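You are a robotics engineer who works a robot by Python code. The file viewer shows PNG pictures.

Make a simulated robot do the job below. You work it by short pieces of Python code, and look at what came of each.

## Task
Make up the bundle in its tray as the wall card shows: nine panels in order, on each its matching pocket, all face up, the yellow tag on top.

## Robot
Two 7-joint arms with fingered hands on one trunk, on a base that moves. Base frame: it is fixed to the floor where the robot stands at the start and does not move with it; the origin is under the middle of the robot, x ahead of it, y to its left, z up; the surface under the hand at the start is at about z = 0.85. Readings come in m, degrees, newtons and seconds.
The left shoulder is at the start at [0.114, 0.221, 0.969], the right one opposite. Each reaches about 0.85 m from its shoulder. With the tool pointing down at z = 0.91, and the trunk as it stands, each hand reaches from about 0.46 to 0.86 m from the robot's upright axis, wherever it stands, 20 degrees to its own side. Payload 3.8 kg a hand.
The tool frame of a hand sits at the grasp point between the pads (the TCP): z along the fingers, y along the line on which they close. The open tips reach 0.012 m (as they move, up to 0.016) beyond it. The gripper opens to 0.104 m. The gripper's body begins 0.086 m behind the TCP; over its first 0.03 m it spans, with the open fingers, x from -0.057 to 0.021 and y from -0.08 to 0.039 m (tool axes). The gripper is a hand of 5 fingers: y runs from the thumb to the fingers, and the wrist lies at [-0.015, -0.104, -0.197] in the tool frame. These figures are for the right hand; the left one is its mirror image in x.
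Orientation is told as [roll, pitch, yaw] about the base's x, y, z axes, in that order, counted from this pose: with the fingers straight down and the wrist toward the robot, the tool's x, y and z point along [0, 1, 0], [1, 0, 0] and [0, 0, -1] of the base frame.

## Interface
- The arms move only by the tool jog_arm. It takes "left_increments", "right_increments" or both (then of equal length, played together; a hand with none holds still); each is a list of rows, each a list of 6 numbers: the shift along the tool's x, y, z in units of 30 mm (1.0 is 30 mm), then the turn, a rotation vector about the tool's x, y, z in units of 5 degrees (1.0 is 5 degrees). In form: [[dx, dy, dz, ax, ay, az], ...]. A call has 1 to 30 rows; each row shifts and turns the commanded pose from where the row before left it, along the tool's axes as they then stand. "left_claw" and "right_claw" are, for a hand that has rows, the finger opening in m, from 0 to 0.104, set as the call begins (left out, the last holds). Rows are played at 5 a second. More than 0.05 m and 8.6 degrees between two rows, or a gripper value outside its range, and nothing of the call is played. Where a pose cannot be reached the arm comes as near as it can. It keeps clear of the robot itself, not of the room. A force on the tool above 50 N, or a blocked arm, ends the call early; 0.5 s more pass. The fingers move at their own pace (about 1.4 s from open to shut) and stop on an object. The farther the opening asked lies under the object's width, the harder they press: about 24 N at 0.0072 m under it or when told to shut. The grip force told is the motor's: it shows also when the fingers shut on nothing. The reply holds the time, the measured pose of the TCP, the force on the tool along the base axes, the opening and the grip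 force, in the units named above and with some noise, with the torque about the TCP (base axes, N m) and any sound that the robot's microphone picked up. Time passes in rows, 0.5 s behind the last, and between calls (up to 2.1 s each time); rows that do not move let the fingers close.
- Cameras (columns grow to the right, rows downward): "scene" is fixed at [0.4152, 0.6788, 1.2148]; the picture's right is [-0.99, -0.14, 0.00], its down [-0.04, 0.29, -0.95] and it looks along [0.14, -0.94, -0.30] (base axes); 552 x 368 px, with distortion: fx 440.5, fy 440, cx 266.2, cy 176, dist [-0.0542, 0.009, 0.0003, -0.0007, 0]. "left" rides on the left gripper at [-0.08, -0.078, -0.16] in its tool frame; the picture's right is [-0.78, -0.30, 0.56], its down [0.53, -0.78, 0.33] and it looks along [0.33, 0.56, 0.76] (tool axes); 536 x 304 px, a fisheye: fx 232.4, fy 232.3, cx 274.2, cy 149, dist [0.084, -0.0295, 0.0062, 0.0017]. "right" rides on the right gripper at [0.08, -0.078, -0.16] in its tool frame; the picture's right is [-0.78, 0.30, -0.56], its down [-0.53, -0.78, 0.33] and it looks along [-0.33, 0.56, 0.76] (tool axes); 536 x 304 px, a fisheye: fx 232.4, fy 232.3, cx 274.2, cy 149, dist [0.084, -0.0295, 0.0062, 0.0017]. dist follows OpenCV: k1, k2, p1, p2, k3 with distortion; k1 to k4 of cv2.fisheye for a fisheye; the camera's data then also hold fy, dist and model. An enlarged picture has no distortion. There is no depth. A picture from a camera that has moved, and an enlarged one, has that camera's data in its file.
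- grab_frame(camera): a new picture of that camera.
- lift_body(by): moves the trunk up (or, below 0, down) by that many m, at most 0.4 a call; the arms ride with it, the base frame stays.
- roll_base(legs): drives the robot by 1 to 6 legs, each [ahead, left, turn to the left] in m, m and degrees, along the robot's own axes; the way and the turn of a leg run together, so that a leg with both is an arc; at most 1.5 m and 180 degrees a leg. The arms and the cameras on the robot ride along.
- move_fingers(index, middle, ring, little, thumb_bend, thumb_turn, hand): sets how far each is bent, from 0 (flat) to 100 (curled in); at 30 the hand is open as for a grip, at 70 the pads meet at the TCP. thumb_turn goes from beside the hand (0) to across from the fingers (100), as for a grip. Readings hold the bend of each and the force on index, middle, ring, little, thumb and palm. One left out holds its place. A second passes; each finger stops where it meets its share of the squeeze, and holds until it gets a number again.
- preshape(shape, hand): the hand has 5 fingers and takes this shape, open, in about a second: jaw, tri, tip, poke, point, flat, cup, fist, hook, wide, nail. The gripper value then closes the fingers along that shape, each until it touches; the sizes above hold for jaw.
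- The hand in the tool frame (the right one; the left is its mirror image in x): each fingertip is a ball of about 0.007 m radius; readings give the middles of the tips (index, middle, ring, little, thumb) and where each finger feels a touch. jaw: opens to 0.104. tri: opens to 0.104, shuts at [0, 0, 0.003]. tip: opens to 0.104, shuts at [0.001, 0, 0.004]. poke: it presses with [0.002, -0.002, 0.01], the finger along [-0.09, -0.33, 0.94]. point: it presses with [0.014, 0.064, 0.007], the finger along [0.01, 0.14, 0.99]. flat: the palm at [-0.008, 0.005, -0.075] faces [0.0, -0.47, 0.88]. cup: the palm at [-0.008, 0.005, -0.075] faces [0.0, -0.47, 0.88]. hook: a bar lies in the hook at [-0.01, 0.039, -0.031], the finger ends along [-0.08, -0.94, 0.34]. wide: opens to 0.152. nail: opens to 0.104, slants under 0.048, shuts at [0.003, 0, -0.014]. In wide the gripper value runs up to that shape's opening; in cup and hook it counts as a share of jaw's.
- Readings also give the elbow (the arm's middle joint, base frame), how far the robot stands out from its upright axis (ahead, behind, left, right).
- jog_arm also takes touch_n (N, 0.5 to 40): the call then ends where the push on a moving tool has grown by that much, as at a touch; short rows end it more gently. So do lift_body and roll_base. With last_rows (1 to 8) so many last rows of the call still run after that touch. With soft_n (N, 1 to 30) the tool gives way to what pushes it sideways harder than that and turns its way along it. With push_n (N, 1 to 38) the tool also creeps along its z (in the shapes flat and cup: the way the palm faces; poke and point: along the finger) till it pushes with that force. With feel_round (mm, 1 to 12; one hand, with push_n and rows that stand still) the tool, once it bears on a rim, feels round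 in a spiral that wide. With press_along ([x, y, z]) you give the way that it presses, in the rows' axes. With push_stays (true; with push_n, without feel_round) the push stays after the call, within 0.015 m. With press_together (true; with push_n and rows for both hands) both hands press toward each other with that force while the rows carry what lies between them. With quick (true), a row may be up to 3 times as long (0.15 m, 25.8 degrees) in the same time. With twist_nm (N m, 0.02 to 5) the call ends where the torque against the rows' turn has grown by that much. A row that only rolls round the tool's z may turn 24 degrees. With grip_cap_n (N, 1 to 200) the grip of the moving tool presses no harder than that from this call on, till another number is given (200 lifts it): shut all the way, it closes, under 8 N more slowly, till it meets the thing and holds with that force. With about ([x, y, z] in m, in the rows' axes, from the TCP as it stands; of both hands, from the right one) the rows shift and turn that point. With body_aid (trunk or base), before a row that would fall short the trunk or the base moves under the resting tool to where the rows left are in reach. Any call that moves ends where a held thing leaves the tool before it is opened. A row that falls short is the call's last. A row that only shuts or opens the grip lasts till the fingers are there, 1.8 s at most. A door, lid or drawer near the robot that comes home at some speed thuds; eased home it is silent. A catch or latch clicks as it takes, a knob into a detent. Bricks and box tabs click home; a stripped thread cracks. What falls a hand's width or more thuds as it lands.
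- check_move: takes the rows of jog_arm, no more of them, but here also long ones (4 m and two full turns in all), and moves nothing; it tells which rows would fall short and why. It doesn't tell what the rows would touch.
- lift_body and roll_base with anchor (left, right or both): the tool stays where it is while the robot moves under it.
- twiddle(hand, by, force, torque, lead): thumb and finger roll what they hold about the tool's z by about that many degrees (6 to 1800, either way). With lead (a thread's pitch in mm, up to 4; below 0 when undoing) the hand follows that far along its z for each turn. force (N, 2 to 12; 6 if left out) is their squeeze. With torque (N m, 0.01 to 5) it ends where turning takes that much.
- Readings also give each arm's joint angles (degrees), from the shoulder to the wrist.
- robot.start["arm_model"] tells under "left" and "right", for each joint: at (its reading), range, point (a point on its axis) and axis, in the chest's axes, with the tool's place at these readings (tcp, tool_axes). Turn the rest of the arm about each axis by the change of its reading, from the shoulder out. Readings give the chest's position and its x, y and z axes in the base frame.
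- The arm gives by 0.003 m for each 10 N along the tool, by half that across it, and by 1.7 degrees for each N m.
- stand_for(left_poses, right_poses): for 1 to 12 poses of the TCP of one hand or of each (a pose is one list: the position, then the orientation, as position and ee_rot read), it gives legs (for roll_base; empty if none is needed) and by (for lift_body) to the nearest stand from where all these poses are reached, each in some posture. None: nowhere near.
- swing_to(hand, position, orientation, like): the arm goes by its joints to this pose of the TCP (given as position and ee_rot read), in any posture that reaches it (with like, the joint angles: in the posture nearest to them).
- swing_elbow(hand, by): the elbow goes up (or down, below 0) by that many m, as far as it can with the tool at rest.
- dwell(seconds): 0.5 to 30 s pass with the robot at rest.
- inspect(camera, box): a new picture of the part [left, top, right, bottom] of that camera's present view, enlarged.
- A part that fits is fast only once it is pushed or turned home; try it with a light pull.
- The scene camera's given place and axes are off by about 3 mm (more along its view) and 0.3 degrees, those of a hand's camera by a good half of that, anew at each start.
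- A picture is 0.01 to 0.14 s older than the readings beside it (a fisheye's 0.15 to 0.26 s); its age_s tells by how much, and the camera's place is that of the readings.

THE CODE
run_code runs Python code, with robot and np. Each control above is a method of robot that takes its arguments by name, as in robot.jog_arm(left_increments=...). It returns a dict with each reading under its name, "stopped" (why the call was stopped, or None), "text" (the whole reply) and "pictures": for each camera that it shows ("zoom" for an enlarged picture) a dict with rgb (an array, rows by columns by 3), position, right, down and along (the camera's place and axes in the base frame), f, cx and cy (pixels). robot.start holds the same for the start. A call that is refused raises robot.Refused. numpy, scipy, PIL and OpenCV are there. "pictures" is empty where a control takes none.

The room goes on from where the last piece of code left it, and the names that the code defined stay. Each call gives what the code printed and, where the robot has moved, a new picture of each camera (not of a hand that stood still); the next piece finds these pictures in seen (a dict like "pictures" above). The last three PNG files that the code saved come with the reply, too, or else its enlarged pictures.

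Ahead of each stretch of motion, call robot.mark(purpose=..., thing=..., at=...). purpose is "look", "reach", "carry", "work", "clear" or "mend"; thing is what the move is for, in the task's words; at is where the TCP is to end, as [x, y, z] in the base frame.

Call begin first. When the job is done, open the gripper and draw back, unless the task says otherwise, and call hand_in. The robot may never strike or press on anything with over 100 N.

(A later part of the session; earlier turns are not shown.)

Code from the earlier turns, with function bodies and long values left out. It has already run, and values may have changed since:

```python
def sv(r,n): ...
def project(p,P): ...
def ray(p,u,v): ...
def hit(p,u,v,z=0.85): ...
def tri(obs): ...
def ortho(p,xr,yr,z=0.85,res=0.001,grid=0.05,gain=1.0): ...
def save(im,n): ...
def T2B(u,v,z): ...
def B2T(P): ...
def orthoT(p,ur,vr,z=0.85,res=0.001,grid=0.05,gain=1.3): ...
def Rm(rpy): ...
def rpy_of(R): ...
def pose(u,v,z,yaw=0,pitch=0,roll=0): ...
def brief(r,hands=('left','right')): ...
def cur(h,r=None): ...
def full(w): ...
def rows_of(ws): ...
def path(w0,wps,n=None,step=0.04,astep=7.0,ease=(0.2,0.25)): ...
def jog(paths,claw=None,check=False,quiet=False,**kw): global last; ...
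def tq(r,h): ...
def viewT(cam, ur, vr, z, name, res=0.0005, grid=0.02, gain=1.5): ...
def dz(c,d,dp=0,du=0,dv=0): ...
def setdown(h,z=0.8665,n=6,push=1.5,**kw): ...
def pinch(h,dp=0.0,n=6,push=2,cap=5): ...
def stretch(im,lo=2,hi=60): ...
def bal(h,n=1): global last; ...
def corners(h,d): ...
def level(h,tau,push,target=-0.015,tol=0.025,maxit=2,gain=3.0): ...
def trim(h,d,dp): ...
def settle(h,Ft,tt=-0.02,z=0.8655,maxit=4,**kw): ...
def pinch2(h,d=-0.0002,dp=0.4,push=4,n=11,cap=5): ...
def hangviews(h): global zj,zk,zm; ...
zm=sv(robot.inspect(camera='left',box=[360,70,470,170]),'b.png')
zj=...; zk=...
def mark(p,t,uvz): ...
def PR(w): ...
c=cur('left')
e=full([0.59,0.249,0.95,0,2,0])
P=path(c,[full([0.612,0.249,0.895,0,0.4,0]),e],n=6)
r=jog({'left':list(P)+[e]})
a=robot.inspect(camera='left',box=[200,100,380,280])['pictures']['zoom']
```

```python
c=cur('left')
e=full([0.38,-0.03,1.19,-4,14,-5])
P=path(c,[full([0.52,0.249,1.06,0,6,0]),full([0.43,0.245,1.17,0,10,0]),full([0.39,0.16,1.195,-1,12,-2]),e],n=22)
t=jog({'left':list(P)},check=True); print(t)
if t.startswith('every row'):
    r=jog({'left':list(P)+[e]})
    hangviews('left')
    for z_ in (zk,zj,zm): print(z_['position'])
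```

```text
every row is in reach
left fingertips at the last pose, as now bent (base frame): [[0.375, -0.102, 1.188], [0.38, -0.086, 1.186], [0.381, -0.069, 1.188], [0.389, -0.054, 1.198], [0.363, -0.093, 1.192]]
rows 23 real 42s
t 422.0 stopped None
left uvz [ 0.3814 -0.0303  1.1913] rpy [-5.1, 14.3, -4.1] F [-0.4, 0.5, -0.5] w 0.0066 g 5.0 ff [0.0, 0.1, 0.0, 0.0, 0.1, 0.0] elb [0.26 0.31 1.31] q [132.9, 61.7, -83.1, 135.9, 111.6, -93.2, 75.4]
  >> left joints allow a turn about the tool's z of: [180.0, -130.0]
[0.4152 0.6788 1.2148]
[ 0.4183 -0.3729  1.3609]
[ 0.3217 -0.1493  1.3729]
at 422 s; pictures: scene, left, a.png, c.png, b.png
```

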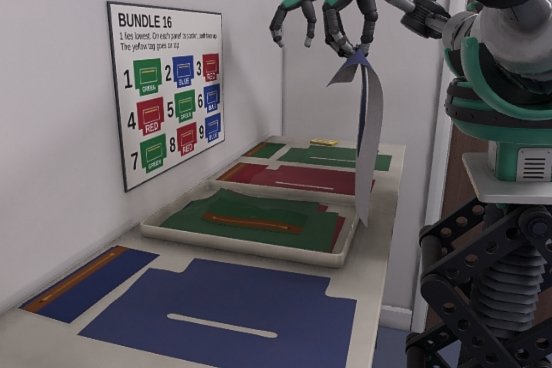

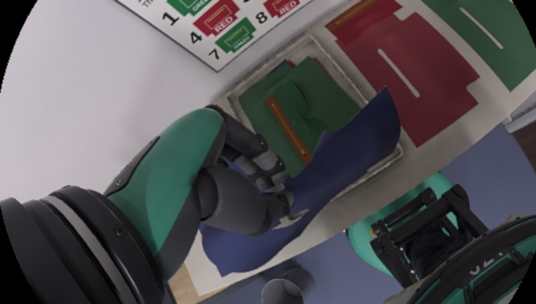

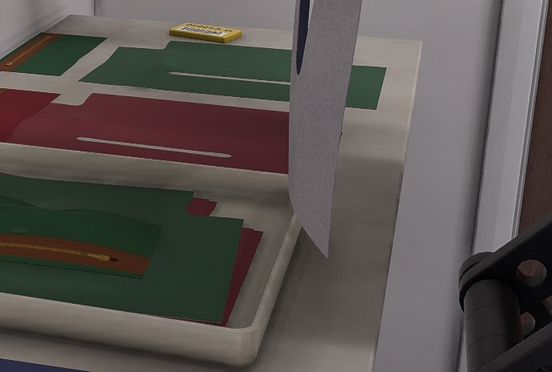

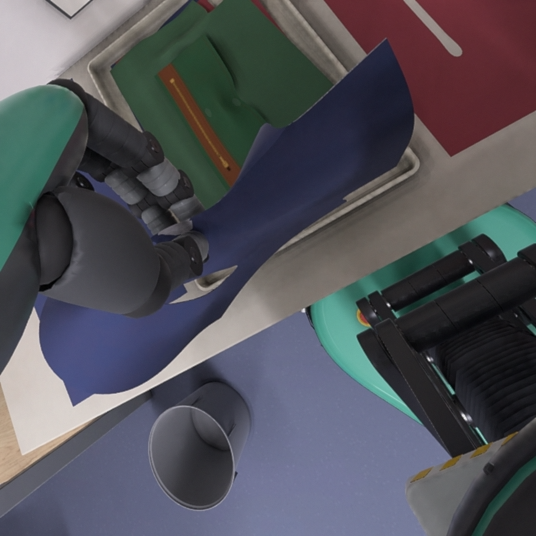

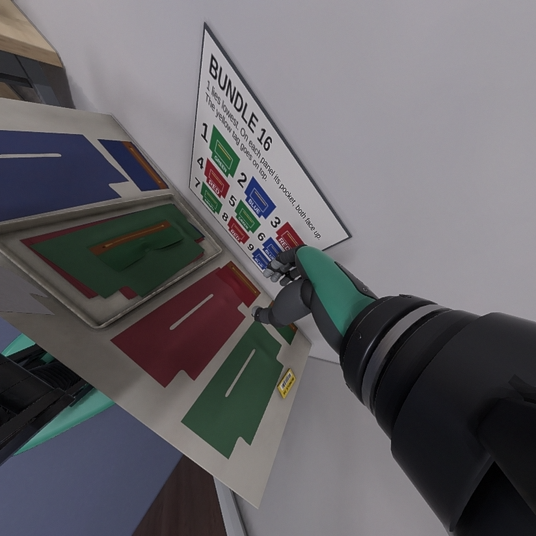

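```python
g=robot.grab_frame(camera='right')['pictures']['right']; save(g['rgb'],'a.png')
zr=robot.inspect(camera='right',box=[0,130,90,250])['pictures']['zoom']; save(np.clip(zr['rgb']*1.5,0,255).astype(np.uint8),'b.png')
```

```text
at 422 s; pictures: a.png, b.png
```

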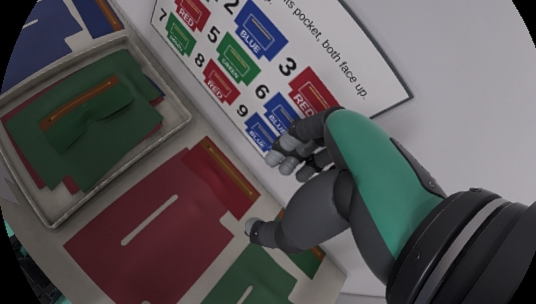

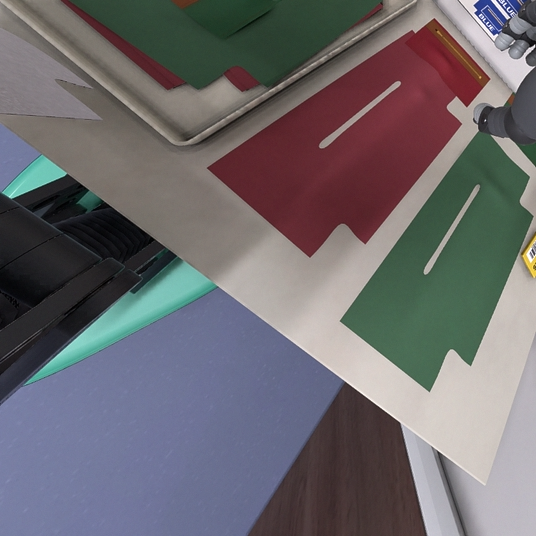

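```python
zr2=robot.inspect(camera='right',box=[0,120,40,215])['pictures']['zoom']; save(np.clip(zr2['rgb']*1.5,0,255).astype(np.uint8),'b.png')
for z_ in (0.90,0.91,0.92):
    print(z_,'BLscene',np.round(B2T(hit(zk,327,259,z_)),3),'BR',np.round(B2T(hit(zr,94,88,z_)),3),'tab',np.round(B2T(hit(zr,103,120,z_+0.045)),3))
corners('left',{'BL':[(zk,327,259),(zm,222,318)]})
```

```text
0.9 BLscene [0.339 0.012 0.9  ] BR [ 0.37  -0.095  0.9  ] tab [ 0.368 -0.145  0.945]
0.91 BLscene [0.338 0.035 0.91 ] BR [ 0.372 -0.099  0.91 ] tab [ 0.371 -0.149  0.955]
0.92 BLscene [0.337 0.058 0.92 ] BR [ 0.374 -0.103  0.92 ] tab [ 0.373 -0.153  0.965]
BL [0.337 0.069 0.925] [-0.044  0.099 -0.267] [0.0014 0.0014]
at 422 s; pictures: b.png
```

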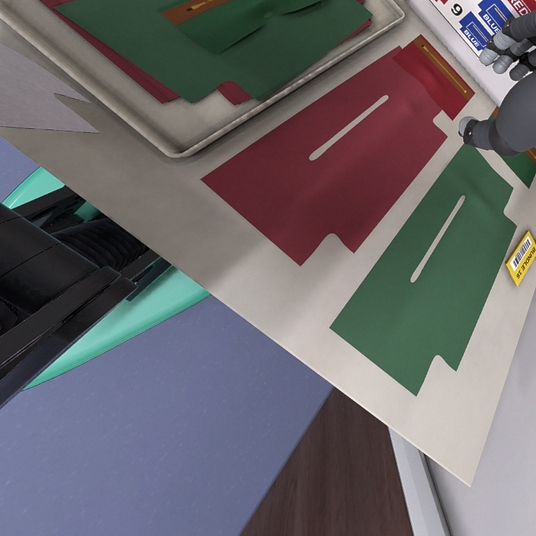

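```python
c=cur('left')
W=[full([0.366,-0.033,1.165,-11,16,-5]),full([0.364,-0.033,1.132,-13,17,-5]),full([0.415,-0.034,1.116,-10,14,-3]),full([0.47,-0.035,1.078,-6,9,0]),full([0.52,-0.036,1.025,-3,2,0])]
P=path(c,W,n=17)
t=jog({'left':list(P)},check=True); print(t)
if t.startswith('every row'):
    r=jog({'left':list(P)+[W[-1]]})
    sv(robot.inspect(camera='scene',box=[200,80,400,280]),'b.png')
    viewT('right',(0.30,0.78),(-0.22,0.12),0.87,'c.png',res=0.0007,grid=0.04,gain=1.8)
    viewT('left',(0.30,0.62),(-0.22,0.12),0.875,'a.png',res=0.0007,grid=0.04,gain=1.8)
```

```text
every row is in reach
left fingertips at the last pose, as now bent (base frame): [[0.512, -0.132, 1.023], [0.517, -0.115, 1.023], [0.517, -0.098, 1.026], [0.523, -0.084, 1.038], [0.499, -0.123, 1.024]]
rows 18 real 32s
t 426.3 stopped None
left uvz [ 0.5219 -0.037   1.0266] rpy [0.2, 1.9, -3.0] F [0.4, 0.5, 0.0] w 0.0066 g 4.7 ff [0.0, 0.1, 0.0, 0.0, 0.0, 0.0] elb [0.32 0.29 1.26] q [115.2, 54.6, -105.7, 132.6, 64.6, -74.3, 79.5]
  >> left joints allow a turn about the tool's z of: [230.0, -130.0]
at 427 s; pictures: scene, left, b.png, c.png, a.png
```

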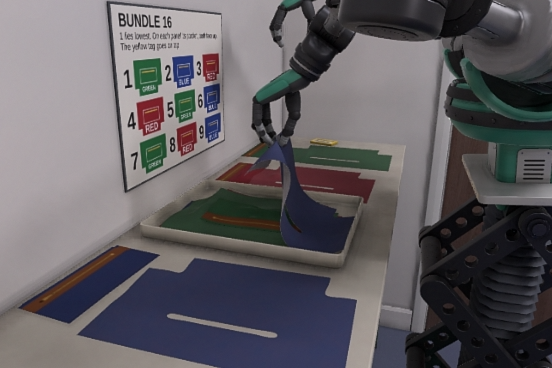

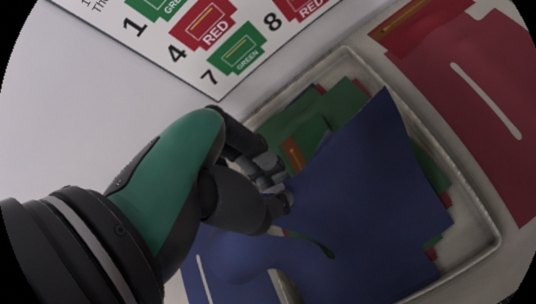

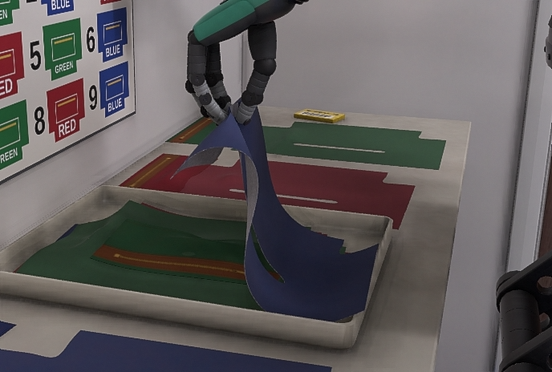

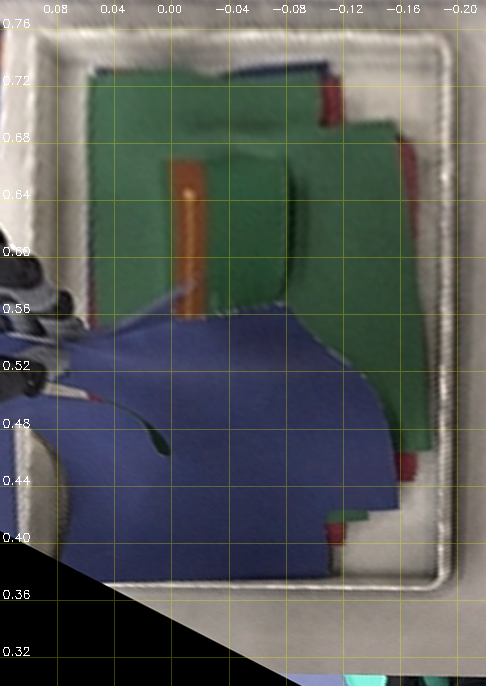

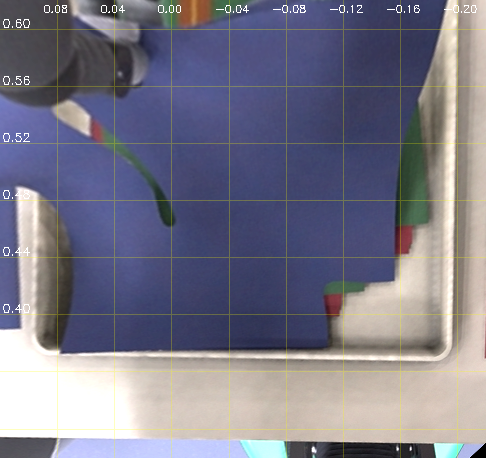

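```python
c=cur('left')
W=[full([0.565,-0.037,1.005,-1,-5,2]),full([0.605,-0.037,0.975,0,-14,5])]
P=path(c,W,n=7)
r=jog({'left':list(P)+[W[-1]]})
sv(robot.inspect(camera='scene',box=[150,100,390,280]),'b.png')
viewT('right',(0.34,0.78),(-0.22,0.12),0.868,'c.png',res=0.0007,grid=0.04,gain=1.8)
viewT('left',(0.34,0.62),(-0.22,0.12),0.868,'a.png',res=0.0007,grid=0.04,gain=1.8)
```

```text
rows 8 real 39s
t 428.7 stopped None
left uvz [ 0.6028 -0.0371  0.9741] rpy [4.5, -14.2, 0.3] F [-0.5, 0.9, 0.6] w 0.0066 g 5.4 ff [0.1, 0.1, 0.1, 0.0, 0.1, 0.0] elb [0.35 0.26 1.24] q [104.4, 45.6, -112.6, 123.4, 33.5, -73.1, 92.5]
  >> left joints allow a turn about the tool's z of: [60.0, -100.0]
at 429 s; pictures: scene, left, b.png, c.png, a.png
```

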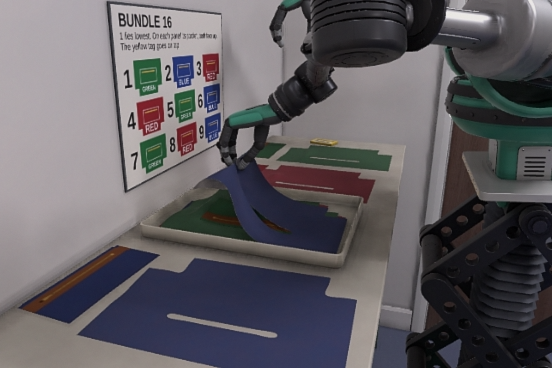

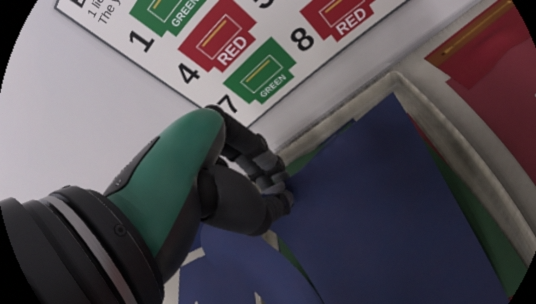

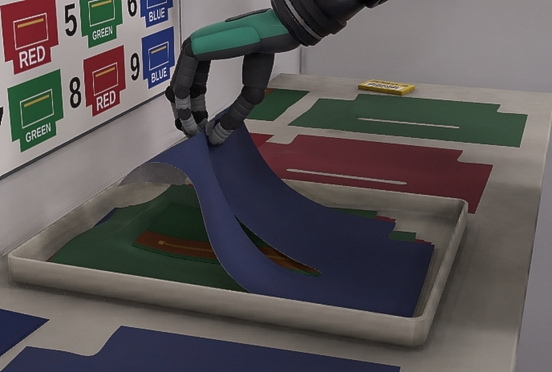

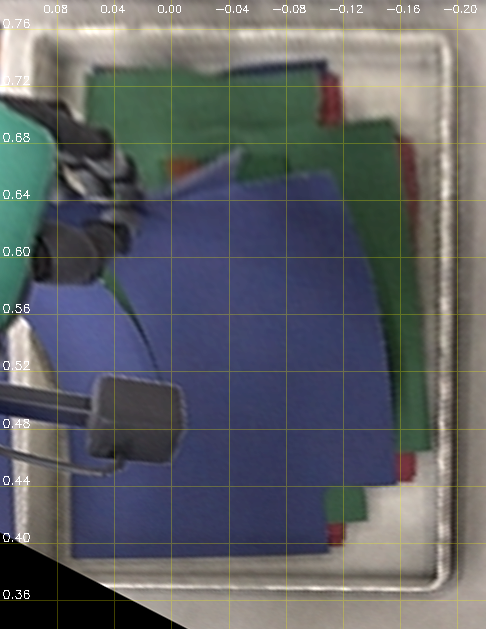

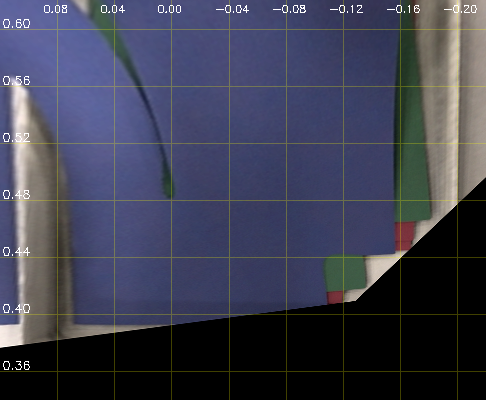

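```python
c=cur('left')
W=[full([0.620,-0.039,0.962,0,-24,8]),full([0.632,-0.040,0.949,0,-33,10])]
P=path(c,W,n=6)
t=jog({'left':list(P)},check=True); print(t)
r=jog({'left':list(P)+[W[-1]]})
sv(robot.inspect(camera='scene',box=[130,120,370,280]),'b.png')
viewT('right',(0.34,0.78),(-0.22,0.12),0.875,'c.png',res=0.0007,grid=0.04,gain=1.8)
```

```text
every row is in reach
left fingertips at the last pose, as now bent (base frame): [[0.624, -0.153, 0.95], [0.626, -0.137, 0.953], [0.623, -0.119, 0.956], [0.619, -0.106, 0.969], [0.612, -0.145, 0.943]]
rows 7 real 28s
t 430.6 stopped None
left uvz [ 0.6341 -0.0387  0.9487] rpy [10.5, -33.1, -0.6] F [0.1, -0.1, 0.3] w 0.0066 g 5.1 ff [0.0, 0.0, 0.1, 0.0, 0.0, 0.0] elb [0.38 0.23 1.21] q [97.0, 37.9, -119.9, 119.2, 5.2, -83.3, 105.4]
  >> left joints allow a turn about the tool's z of: [70.0, -80.0]
at 431 s; pictures: scene, left, b.png, c.png
```

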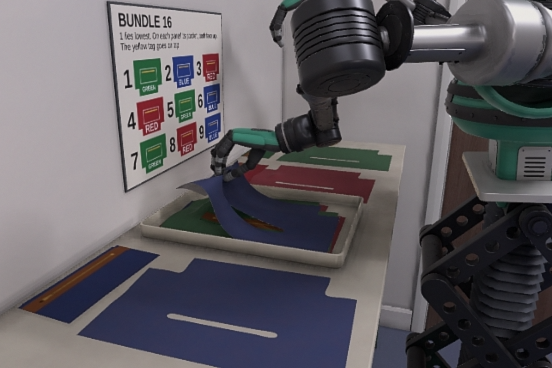

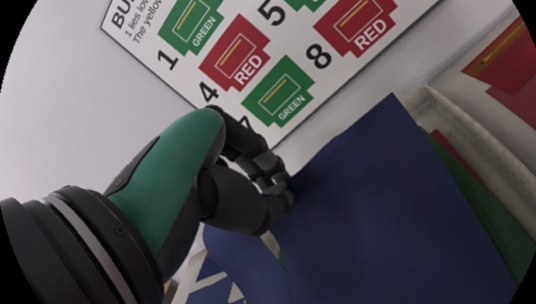

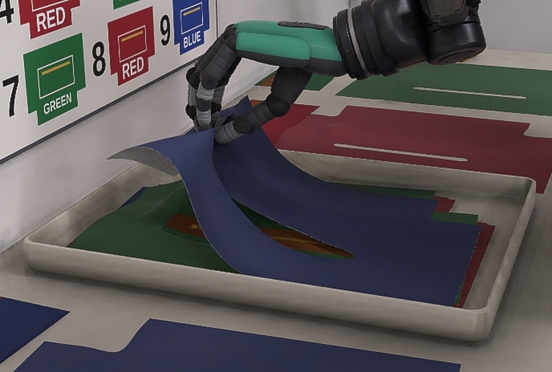

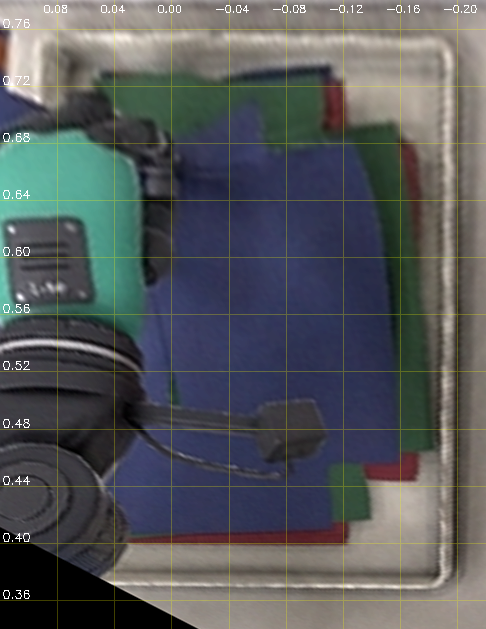

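```python
c=cur('left')
e=c.copy(); e[2]=0.942; e[0]=0.634
r=jog({'left':list(path(c,[e],n=2))},quiet=True)
mark('clear','blue panel',[0.64,0.08,1.02])
e2=full([0.64,0.08,1.02,0,-15,4])
r=jog({'left':[e,e,e,e]+list(path(e,[dz(e,0.035,0,-0.003),e2],n=7))},claw={'left':0.045},grip_cap_n=200)
sv(robot.inspect(camera='scene',box=[130,150,370,280]),'b.png')
viewT('right',(0.36,0.78),(-0.22,0.12),0.878,'c.png',res=0.0007,grid=0.04,gain=1.8)
viewT('left',(0.36,0.78),(-0.22,0.12),0.878,'a.png',res=0.0007,grid=0.04,gain=1.8)
```

```text
rows 11 real 28s
t 434.9 stopped None
left uvz [0.6397 0.0784 1.0207] rpy [3.6, -14.7, 0.3] F [-0.4, -0.3, 0.2] w 0.0442 g 0.0 ff [0.0, 0.1, 0.0, 0.0, 0.0, 0.0] elb [0.27 0.32 1.24] q [111.3, 65.1, -113.6, 120.7, 40.6, -58.2, 73.3]
  >> left joints allow a turn about the tool's z of: [210.0, -120.0]
at 435 s; pictures: scene, left, b.png, c.png, a.png
```

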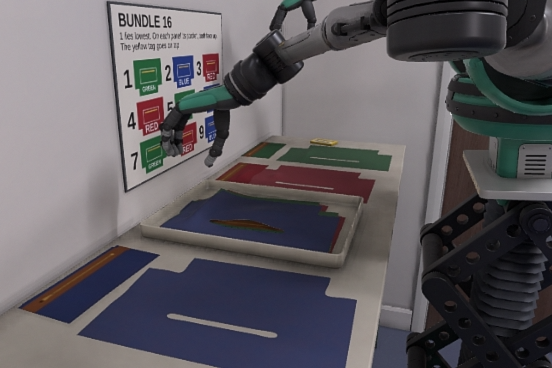

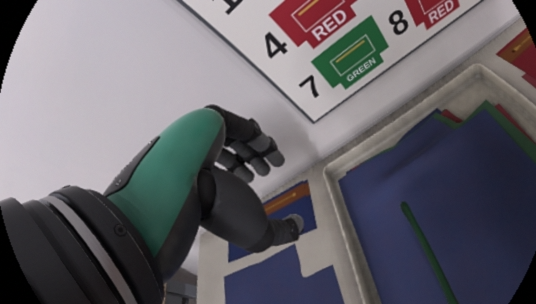

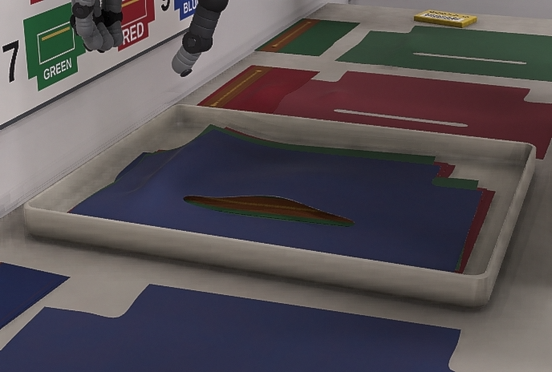

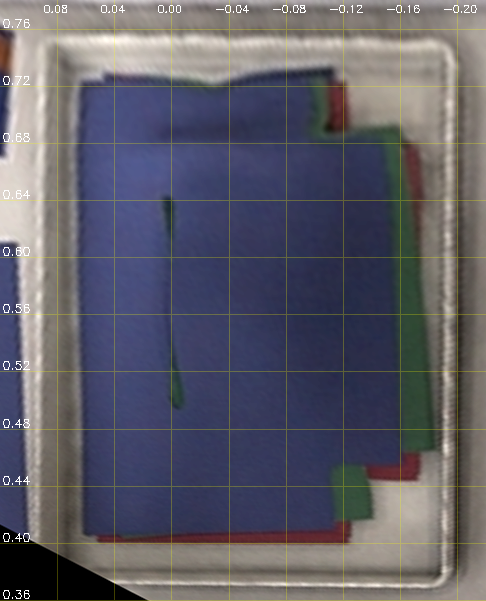

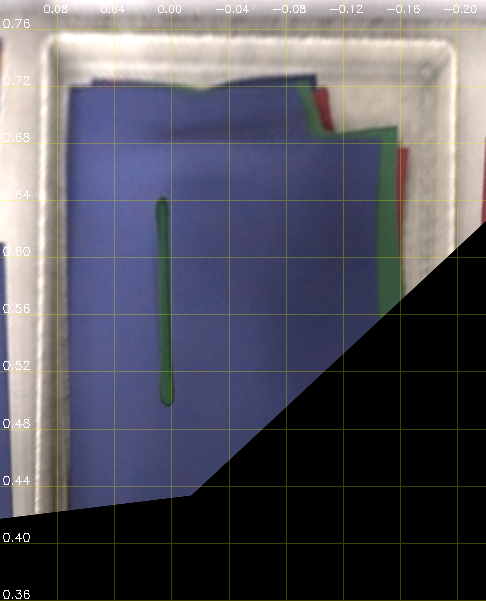

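```python
c=cur('left')
e=full([0.728,0.238,0.878,-3.5,-0.3,0])
mark('reach','blue pocket',[0.730,0.238,0.863])
P=path(c,[full([0.70,0.20,0.955,-2,-5,1]),e],n=10)
r=jog({'left':list(P)+[e]},claw={'left':0.041})
viewT('left',(0.64,0.80),(0.10,0.38),0.853,'a.png',res=0.0005,grid=0.02,gain=2.0)
c=cur('left')
e=full([0.730,0.238,0.8645,-3.5,-0.4,0])
r=jog({'left':list(path(c,[e],n=3))+[e]*6},push_n=3.0)
tq(r,'left'); print(cur('left')); print(bal('left'))
viewT('left',(0.64,0.80),(0.10,0.38),0.853,'b.png',res=0.0005,grid=0.02,gain=2.0)
```

```text
rows 11 real 12s
t 437.4 stopped None
left uvz [0.7274 0.2391 0.8777] rpy [0.1, -0.4, -3.5] F [-0.5, 0.0, 0.6] w 0.0398 g 0.1 ff [0.2, 0.1, 0.0, 0.0, 0.0, 0.0] elb [0.32 0.29 1.19] q [95.0, 55.6, -113.8, 69.6, 88.7, -31.3, 15.2]
  >> left joints allow a turn about the tool's z of: [0.0, -100.0]
rows 9 real 14s
t 439.7 stopped None
left uvz [0.7306 0.2377 0.8631] rpy [0.1, -0.5, -3.5] F [0.5, -0.2, 3.5] w 0.0406 g 0.0 ff [0.0, 0.1, 0.0, 0.0, 0.1, 0.1] elb [0.32 0.29 1.19] q [92.6, 54.1, -113.3, 67.4, 89.0, -29.6, 14.9]
  >> left_mean force: [-0.11, 0.14, 3.02]
  >> right_mean force: [-0.1, -0.08, 0.09]
  >> left joints allow a turn about the tool's z of: [0.0, 0.0]
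  tau(uvz) [ 0.009  0.063 -0.02 ] F(uvz) [ 0.53 -0.11  3.5 ] tips [[27.2, 4.5], [26.6, 4.1], [-27.4, 2.9]]
[ 0.73059814  0.23772363  0.8631     -3.5        -0.5         0.1       ]
tau_v [np.float64(0.063), np.float64(0.069)] Fz [3.5, 3.26] pitch -0.5
(np.float64(0.06575360839308719), 3.26)
at 440 s; pictures: scene, left, a.png, b.png
```

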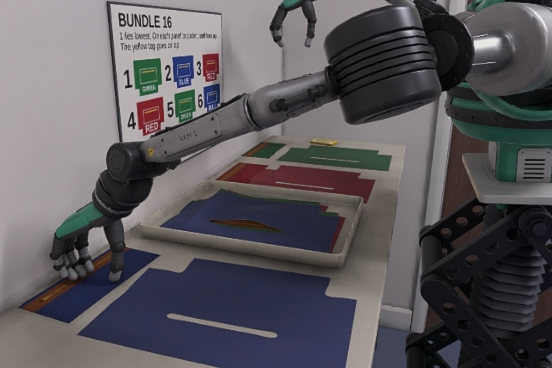

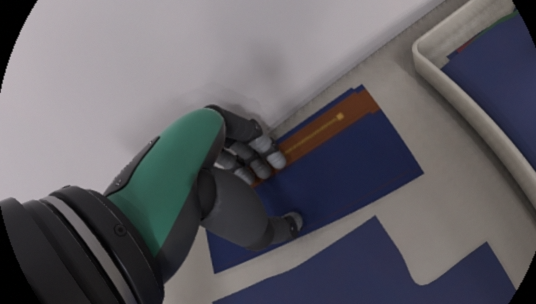

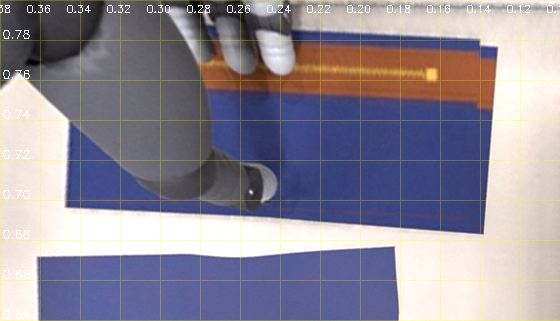

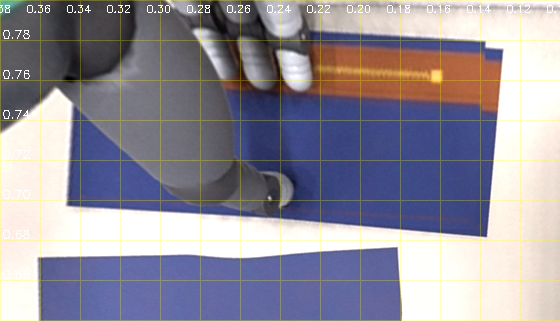

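```python
t,F=trim('left',0.0,0.35)
if t>0.03: t,F=trim('left',0.0 if F>3 else -0.0001,0.2)
print(cur('left'))
```

```text
tau_v [np.float64(-0.036), np.float64(-0.087)] Fz [3.6, 4.04] pitch -0.2
[ 0.73107383  0.23790728  0.8628     -3.6        -0.2         0.        ]
at 441 s; pictures: scene
```

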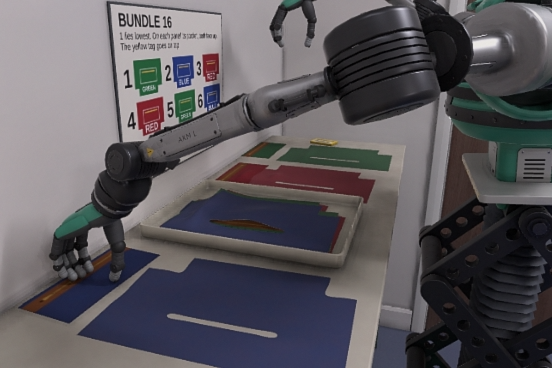

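```python
t,F=trim('left',0.0,-0.16)
if -0.05<t<0.02 and 2.8<F<4.6:
    c=cur('left')
    r=jog({'left':[c]*9},claw={'left':0.0},grip_cap_n=5,push_n=3.3)
    tq(r,'left'); print(cur('left'))
    viewT('left',(0.64,0.80),(0.10,0.38),0.853,'a.png',res=0.0005,grid=0.02,gain=2.0)
    sv(robot.inspect(camera='scene',box=[10,230,170,337]),'b.png')
```

```text
tau_v [np.float64(-0.026), np.float64(-0.018)] Fz [2.5, 3.11] pitch -0.3
rows 8 real 15s
t 444.8 stopped None
left uvz [0.7303 0.2393 0.8634] rpy [-0.1, -0.3, -3.5] F [-0.2, -0.6, 3.9] w 0.0 g 5.0 ff [0.1, 0.0, 0.0, 0.0, 0.0, 0.0] elb [0.32 0.29 1.19] q [92.5, 54.1, -113.0, 67.1, 89.6, -30.0, 14.2]
  >> left_mean force: [0.05, 0.08, 3.74]
  >> right_mean force: [0.18, 0.19, -0.02]
  >> left joints allow a turn about the tool's z of: [0.0, 0.0]
  tau(uvz) [0.03  0.005 0.01 ] F(uvz) [-0.09 -0.63  3.9 ] tips [[3.8, 3.6], [2.7, 5.0], [-12.8, 4.3]]
[ 0.73032581  0.23930028  0.8634     -3.5        -0.3        -0.1       ]
at 445 s; pictures: scene, left, a.png, b.png
```

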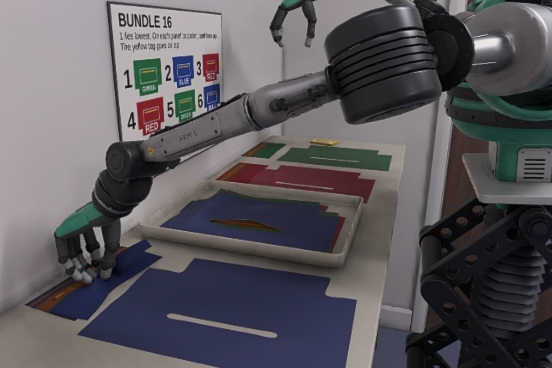

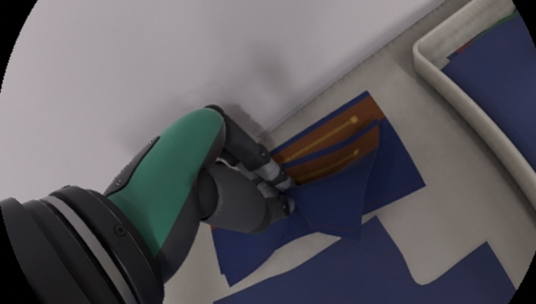

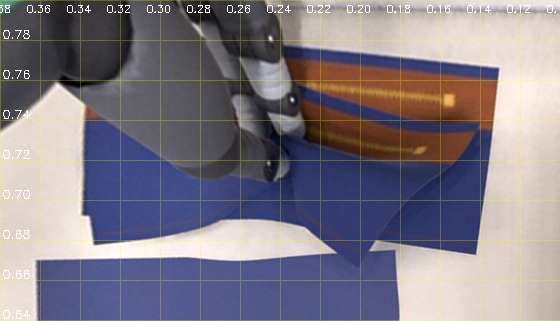

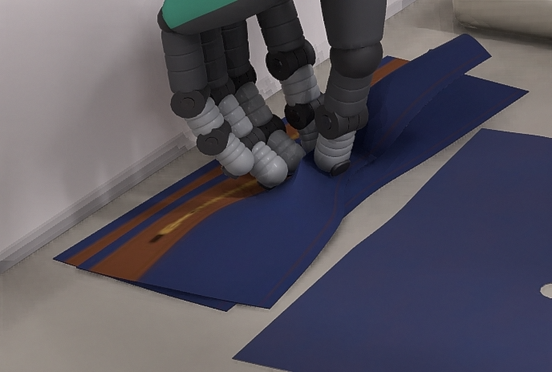

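```python
c=cur('left'); c0=dz(c,-0.0008)
w=full([0.712,0.232,0.935,3,0,0])
mark('carry','blue pocket',[0.567,-0.035,0.935])
r=jog({'left':list(path(c0,[dz(c,0.02,0,-0.002),w],n=6))+[w]})
tq(r,'left'); print(cur('left'))
sv(robot.inspect(camera='scene',box=[10,190,210,337]),'b.png')
```

```text
rows 7 real 11s
t 446.5 stopped None
left uvz [0.7104 0.2321 0.9327] rpy [0.5, 0.1, 2.7] F [0.0, 0.1, 0.0] w 0.0 g 5.3 ff [0.0, 0.0, 0.0, 0.0, 0.0, 0.0] elb [0.3  0.31 1.22] q [102.1, 61.0, -112.6, 81.1, 76.6, -41.3, 31.8]
  >> left joints allow a turn about the tool's z of: [70.0, -110.0]
  tau(uvz) [-0.002  0.01   0.03 ] F(uvz) [-0.02  0.1   0.  ] tips [[1.6, 4.2], [5.3, 5.4], [-10.7, 4.3]]
[0.71036056 0.2320969  0.9327     2.7        0.1        0.5       ]
at 447 s; pictures: scene, left, b.png
```

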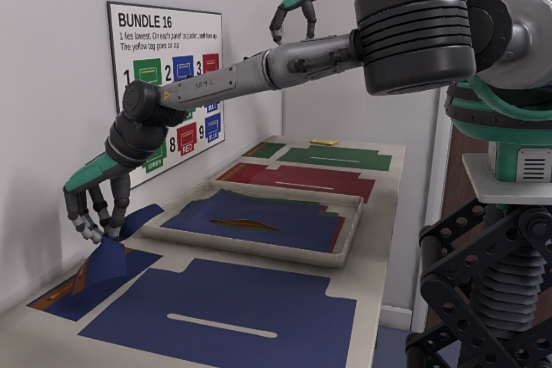

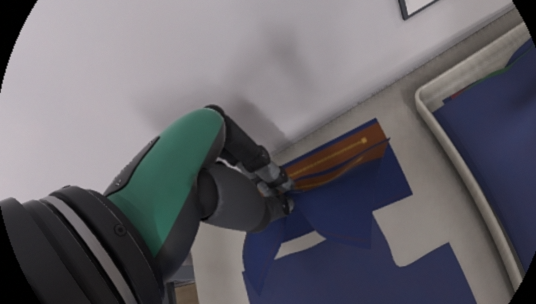

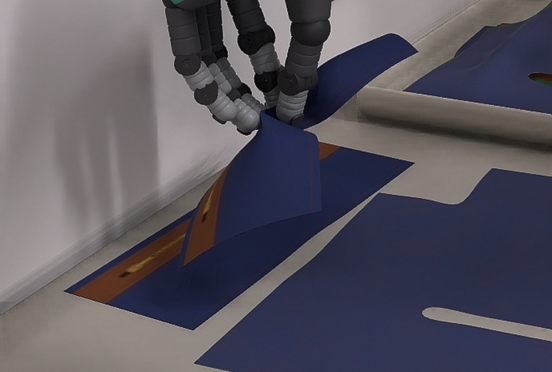

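```python
c=cur('left')
e=full([0.566,-0.022,0.972,92,-8,0])
P=path(c,[full([0.67,0.18,0.99,28,0,0]),full([0.60,0.05,0.995,68,-3,0]),e],astep=7.0)
print(len(P))
t=jog({'left':list(P)},check=True); print(t)
if t.startswith('every row'):
    r=jog({'left':list(P)+[P[-1]]})
    zs=robot.inspect(camera='scene',box=[190,150,320,237])['pictures']['zoom']; save(zs['rgb'],'a.png')
    zl=robot.inspect(camera='right',box=[10,30,170,190])['pictures']['zoom']; save(np.clip(zl['rgb']*1.7,0,255).astype(np.uint8),'b.png')
    zo=robot.inspect(camera='left',box=[200,90,414,304])['pictures']['zoom']; save(np.clip(zo['rgb']*1.7,0,255).astype(np.uint8),'c.png')
```

```text
17
every row is in reach
left fingertips at the last pose, as now bent (base frame): [[0.562, -0.118, 0.971], [0.546, -0.112, 0.97], [0.529, -0.117, 0.973], [0.513, -0.115, 0.987], [0.553, -0.129, 0.969]]
rows 17 real 24s
t 450.3 stopped None
left uvz [ 0.5673 -0.0239  0.9748] rpy [-0.2, -7.7, 92.3] F [-0.3, 0.2, 0.0] w 0.0 g 5.1 ff [0.0, 0.0, 0.0, 0.1, 0.1, 0.0] elb [0.41 0.12 1.28] q [111.9, 14.3, -118.7, 89.7, 93.1, -108.9, 160.1]
  >> left joints allow a turn about the tool's z of: [320.0, -20.0]
at 450 s; pictures: scene, left, a.png, b.png, c.png
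```

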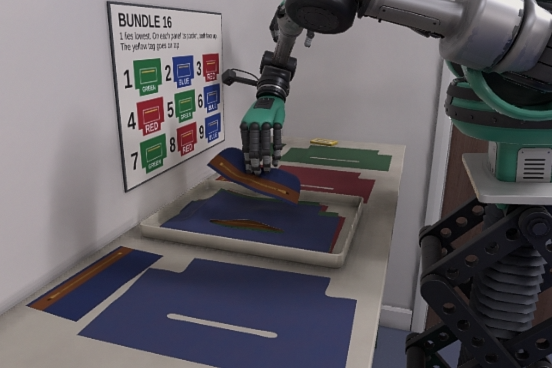

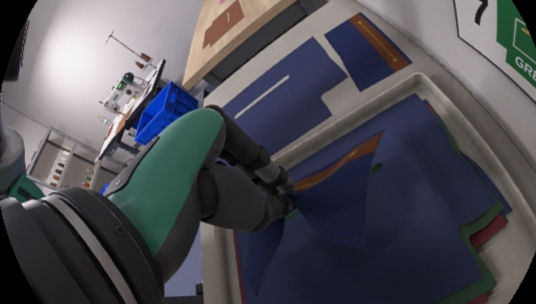

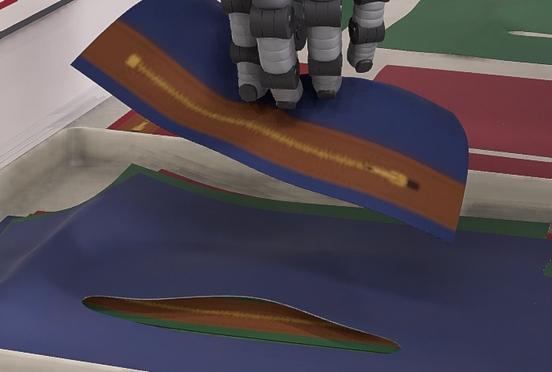

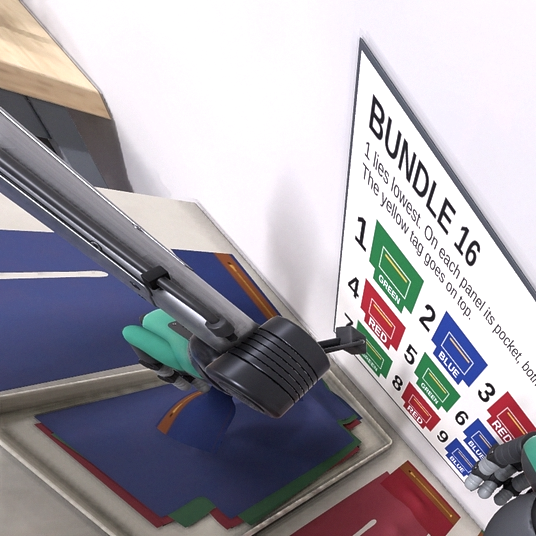

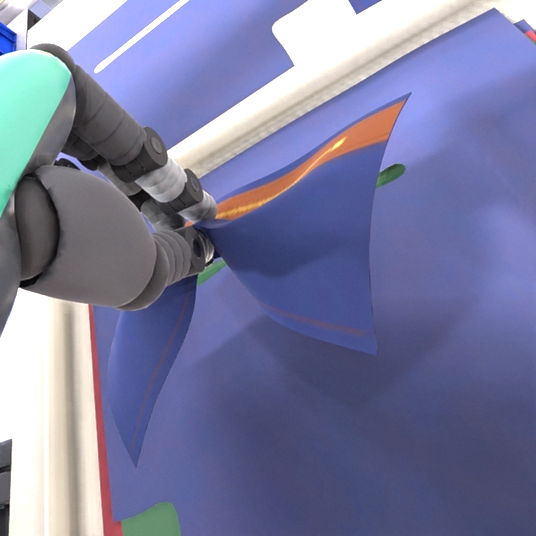

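```python
corners('left',{'zipnear':[(zs,454,244),(zl,155,429)],'zipfar':[(zs,71,63),(zo,410,93)],'backnear':[(zl,196,451),(zo,136,466)]})
for z_ in (0.95,0.97,0.99): print(np.round(B2T(hit(zo,377,354,z_)),3))
```

```text
zipnear [ 0.476 -0.017  0.911] [-0.091  0.007 -0.064] [0.0021 0.0021]
zipfar [ 0.663 -0.022  0.977] [0.096 0.002 0.002] [0.0016 0.0016]
backnear [ 0.488 -0.087  0.938] [-0.079 -0.063 -0.037] [0.0076 0.0076]
[ 0.61  -0.087  0.95 ]
[ 0.614 -0.09   0.97 ]
[ 0.619 -0.094  0.99 ]
at 450 s; pictures: none, as the robot has not moved
```

```python
c=cur('left')
for pit,rol in [(-14,11),(-12,9),(-10,8),(-8,6),(-8,3)]:
    e=full([0.566,-0.029,0.940,93,pit,rol])
    P=path(c,[e],n=6)
    t=jog({'left':list(P)},check=True); print(pit,rol,t[:300])
    if t.startswith('every row'): break
if t.startswith('every row'):
    r=jog({'left':list(P)+[e]})
    zs=robot.inspect(camera='scene',box=[190,150,320,237])['pictures']['zoom']; save(zs['rgb'],'a.png')
    viewT('left',(0.40,0.78),(-0.20,0.12),0.90,'c.png',res=0.0007,grid=0.04,gain=1.8)
    viewT('right',(0.40,0.78),(-0.20,0.12),0.90,'b.png',res=0.0007,grid=0.04,gain=1.8)
```

```text
-14 11 every row is in reach
left fingertips at the last pose, as now bent (base frame): [[0.559, -0.122, 0.935], [0.543, -0.117, 0.938], [0.527, -0.123, 0.943], [0.514, -0.124, 0.96], [0.55, -0.134, 0.933]]
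rows 7 real 11s
t 451.7 stopped None
left uvz [ 0.5659 -0.0303  0.941 ] rpy [11.2, -14.3, 93.1] F [0.5, 0.3, 0.2] w 0.0 g 5.1 ff [0.0, 0.0, 0.0, 0.0, 0.0, 0.0] elb [0.42 0.07 1.24] q [104.6, 4.8, -121.4, 72.5, 96.6, -115.3, 150.8]
  >> left joints allow a turn about the tool's z of: [270.0, -40.0]
at 452 s; pictures: scene, left, a.png, c.png, b.png
```

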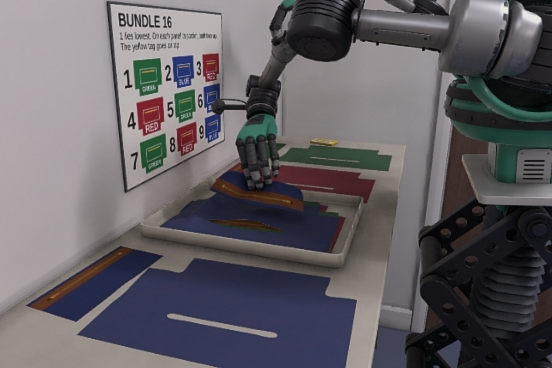

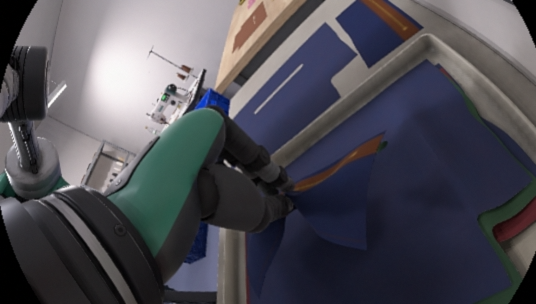

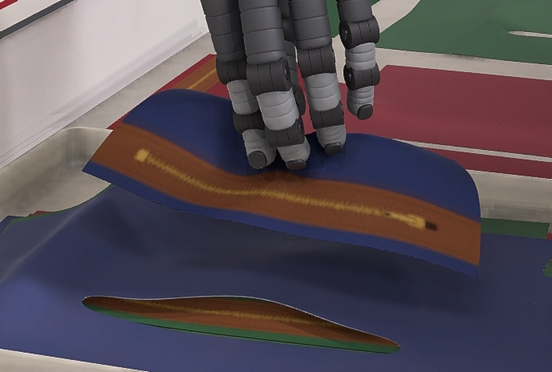

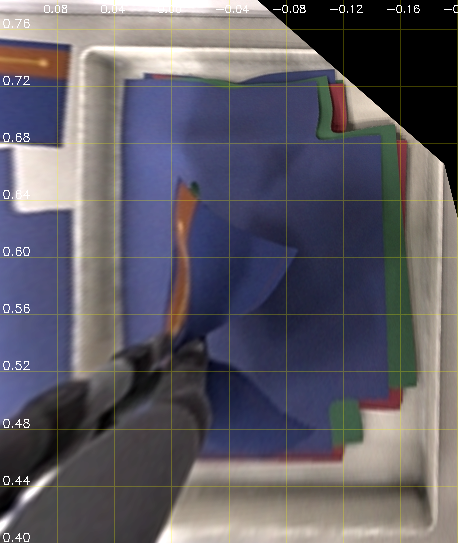

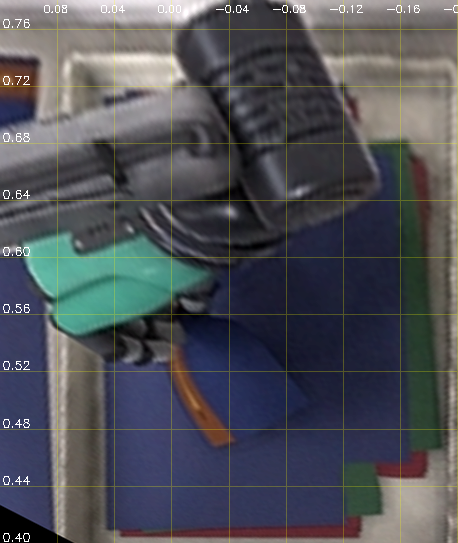

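```python
c=cur('left')
e=full([0.572,-0.026,0.930,91.5,-14,11])
r=jog({'left':list(path(c,[e],n=3))+[e]},quiet=True)
mark('clear','blue pocket',[0.571,0.22,1.30])
e2=full([0.572,0.04,1.02,62,-6,4])
P=[e,e,e,e]+list(path(e,[dz(e,0.025),e2],n=7))
r=jog({'left':P},claw={'left':0.048},grip_cap_n=200)
sv(robot.inspect(camera='scene',box=[130,150,370,280]),'b.png')
viewT('right',(0.36,0.78),(-0.22,0.12),0.886,'c.png',res=0.0007,grid=0.04,gain=1.8)
viewT('left',(0.36,0.78),(-0.22,0.12),0.886,'a.png',res=0.0007,grid=0.04,gain=1.8)
```

```text
rows 11 real 30s
t 456.2 stopped None
left uvz [0.5726 0.0425 1.02  ] rpy [3.7, -5.7, 61.8] F [0.0, 0.6, 0.4] w 0.0474 g 0.0 ff [0.0, 0.0, 0.0, 0.0, 0.0, 0.1] elb [0.36 0.2  1.33] q [126.2, 31.5, -124.7, 110.2, 80.2, -97.2, 131.3]
  >> left joints allow a turn about the tool's z of: [280.0, -70.0]
at 456 s; pictures: scene, left, b.png, c.png, a.png
```

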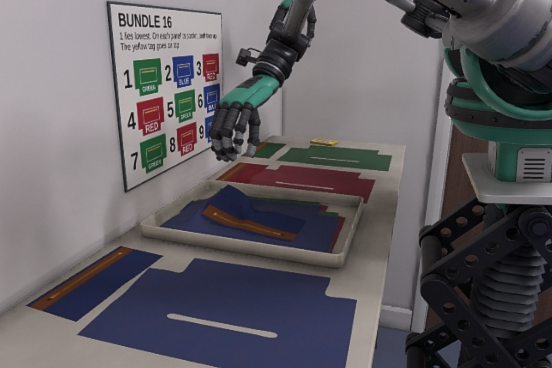

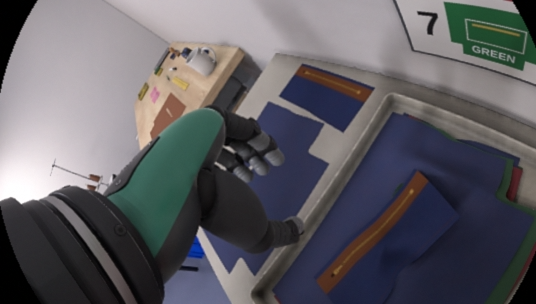

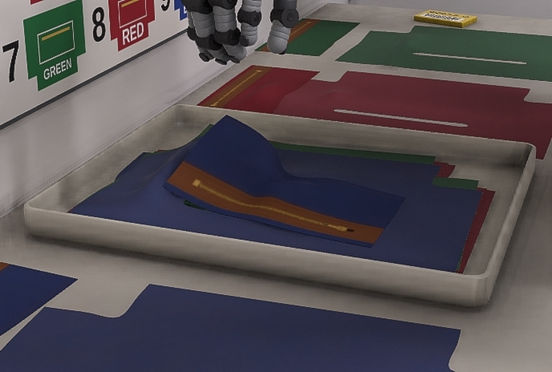

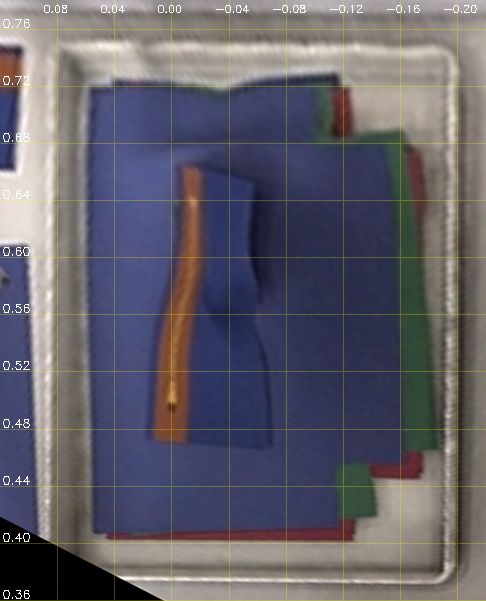

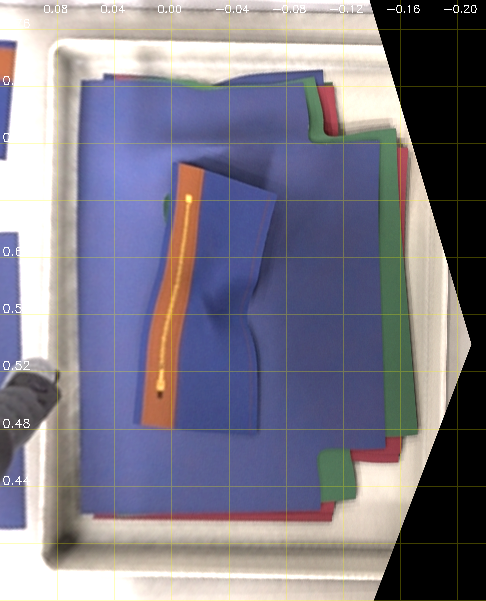

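```python
zs=robot.inspect(camera='scene',box=[190,170,320,257])['pictures']['zoom']; save(np.clip(zs['rgb']*1.5,0,255).astype(np.uint8),'a.png')
zo=robot.inspect(camera='left',box=[300,140,480,304])['pictures']['zoom']; save(np.clip(zo['rgb']*1.7,0,255).astype(np.uint8),'c.png')
zl=robot.inspect(camera='right',box=[20,50,160,190])['pictures']['zoom']; save(np.clip(zl['rgb']*1.9,0,255).astype(np.uint8),'b.png')
```

```text
at 456 s; pictures: a.png, c.png, b.png
```

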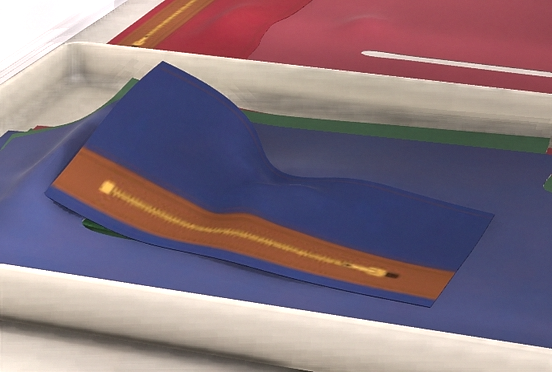

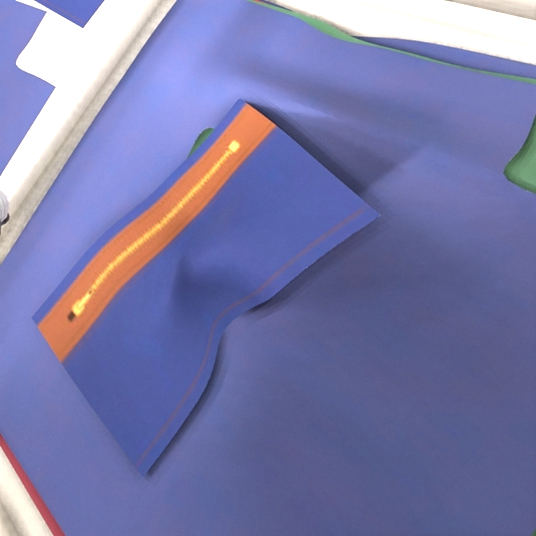

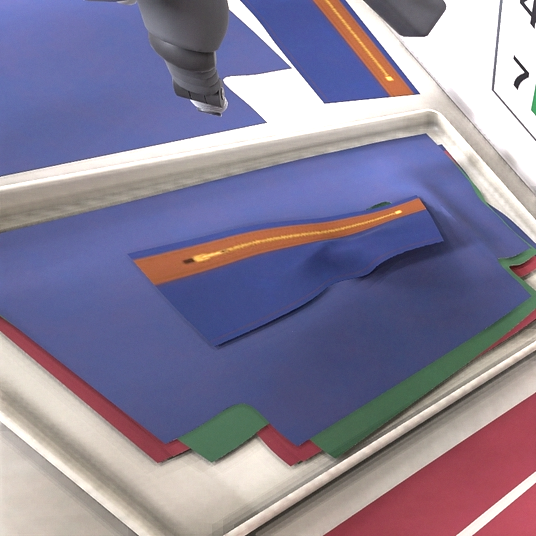

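```python
corners('left',{'backfar':[(zs,163,61),(zo,380,215),(zl,444,242)],'zipfar':[(zs,45,195),(zo,241,98),(zl,420,196)],'zipnear':[(zs,431,307),(zo,33,319),(zl,130,251)],'backnear':[(zs,494,213),(zo,146,475),(zl,216,346)],'kink':[(zs,283,175),(zo,235,315),(zl,345,279)]})
```

```text
backfar [ 0.64  -0.076  0.921] [ 0.068 -0.118 -0.099] [0.0026 0.0011 0.0022]
zipfar [0.671 0.001 0.875] [ 0.098 -0.042 -0.145] [0.0015 0.0015 0.0013]
zipnear [0.475 0.034 0.863] [-0.098 -0.008 -0.157] [0.0004 0.0006 0.0009]
backnear [ 0.469 -0.06   0.868] [-0.104 -0.102 -0.152] [0.0007 0.0014 0.0013]
kink [ 0.567 -0.052  0.878] [-0.005 -0.095 -0.142] [0.0042 0.0011 0.0033]
at 456 s; pictures: none, as the robot has not moved
```

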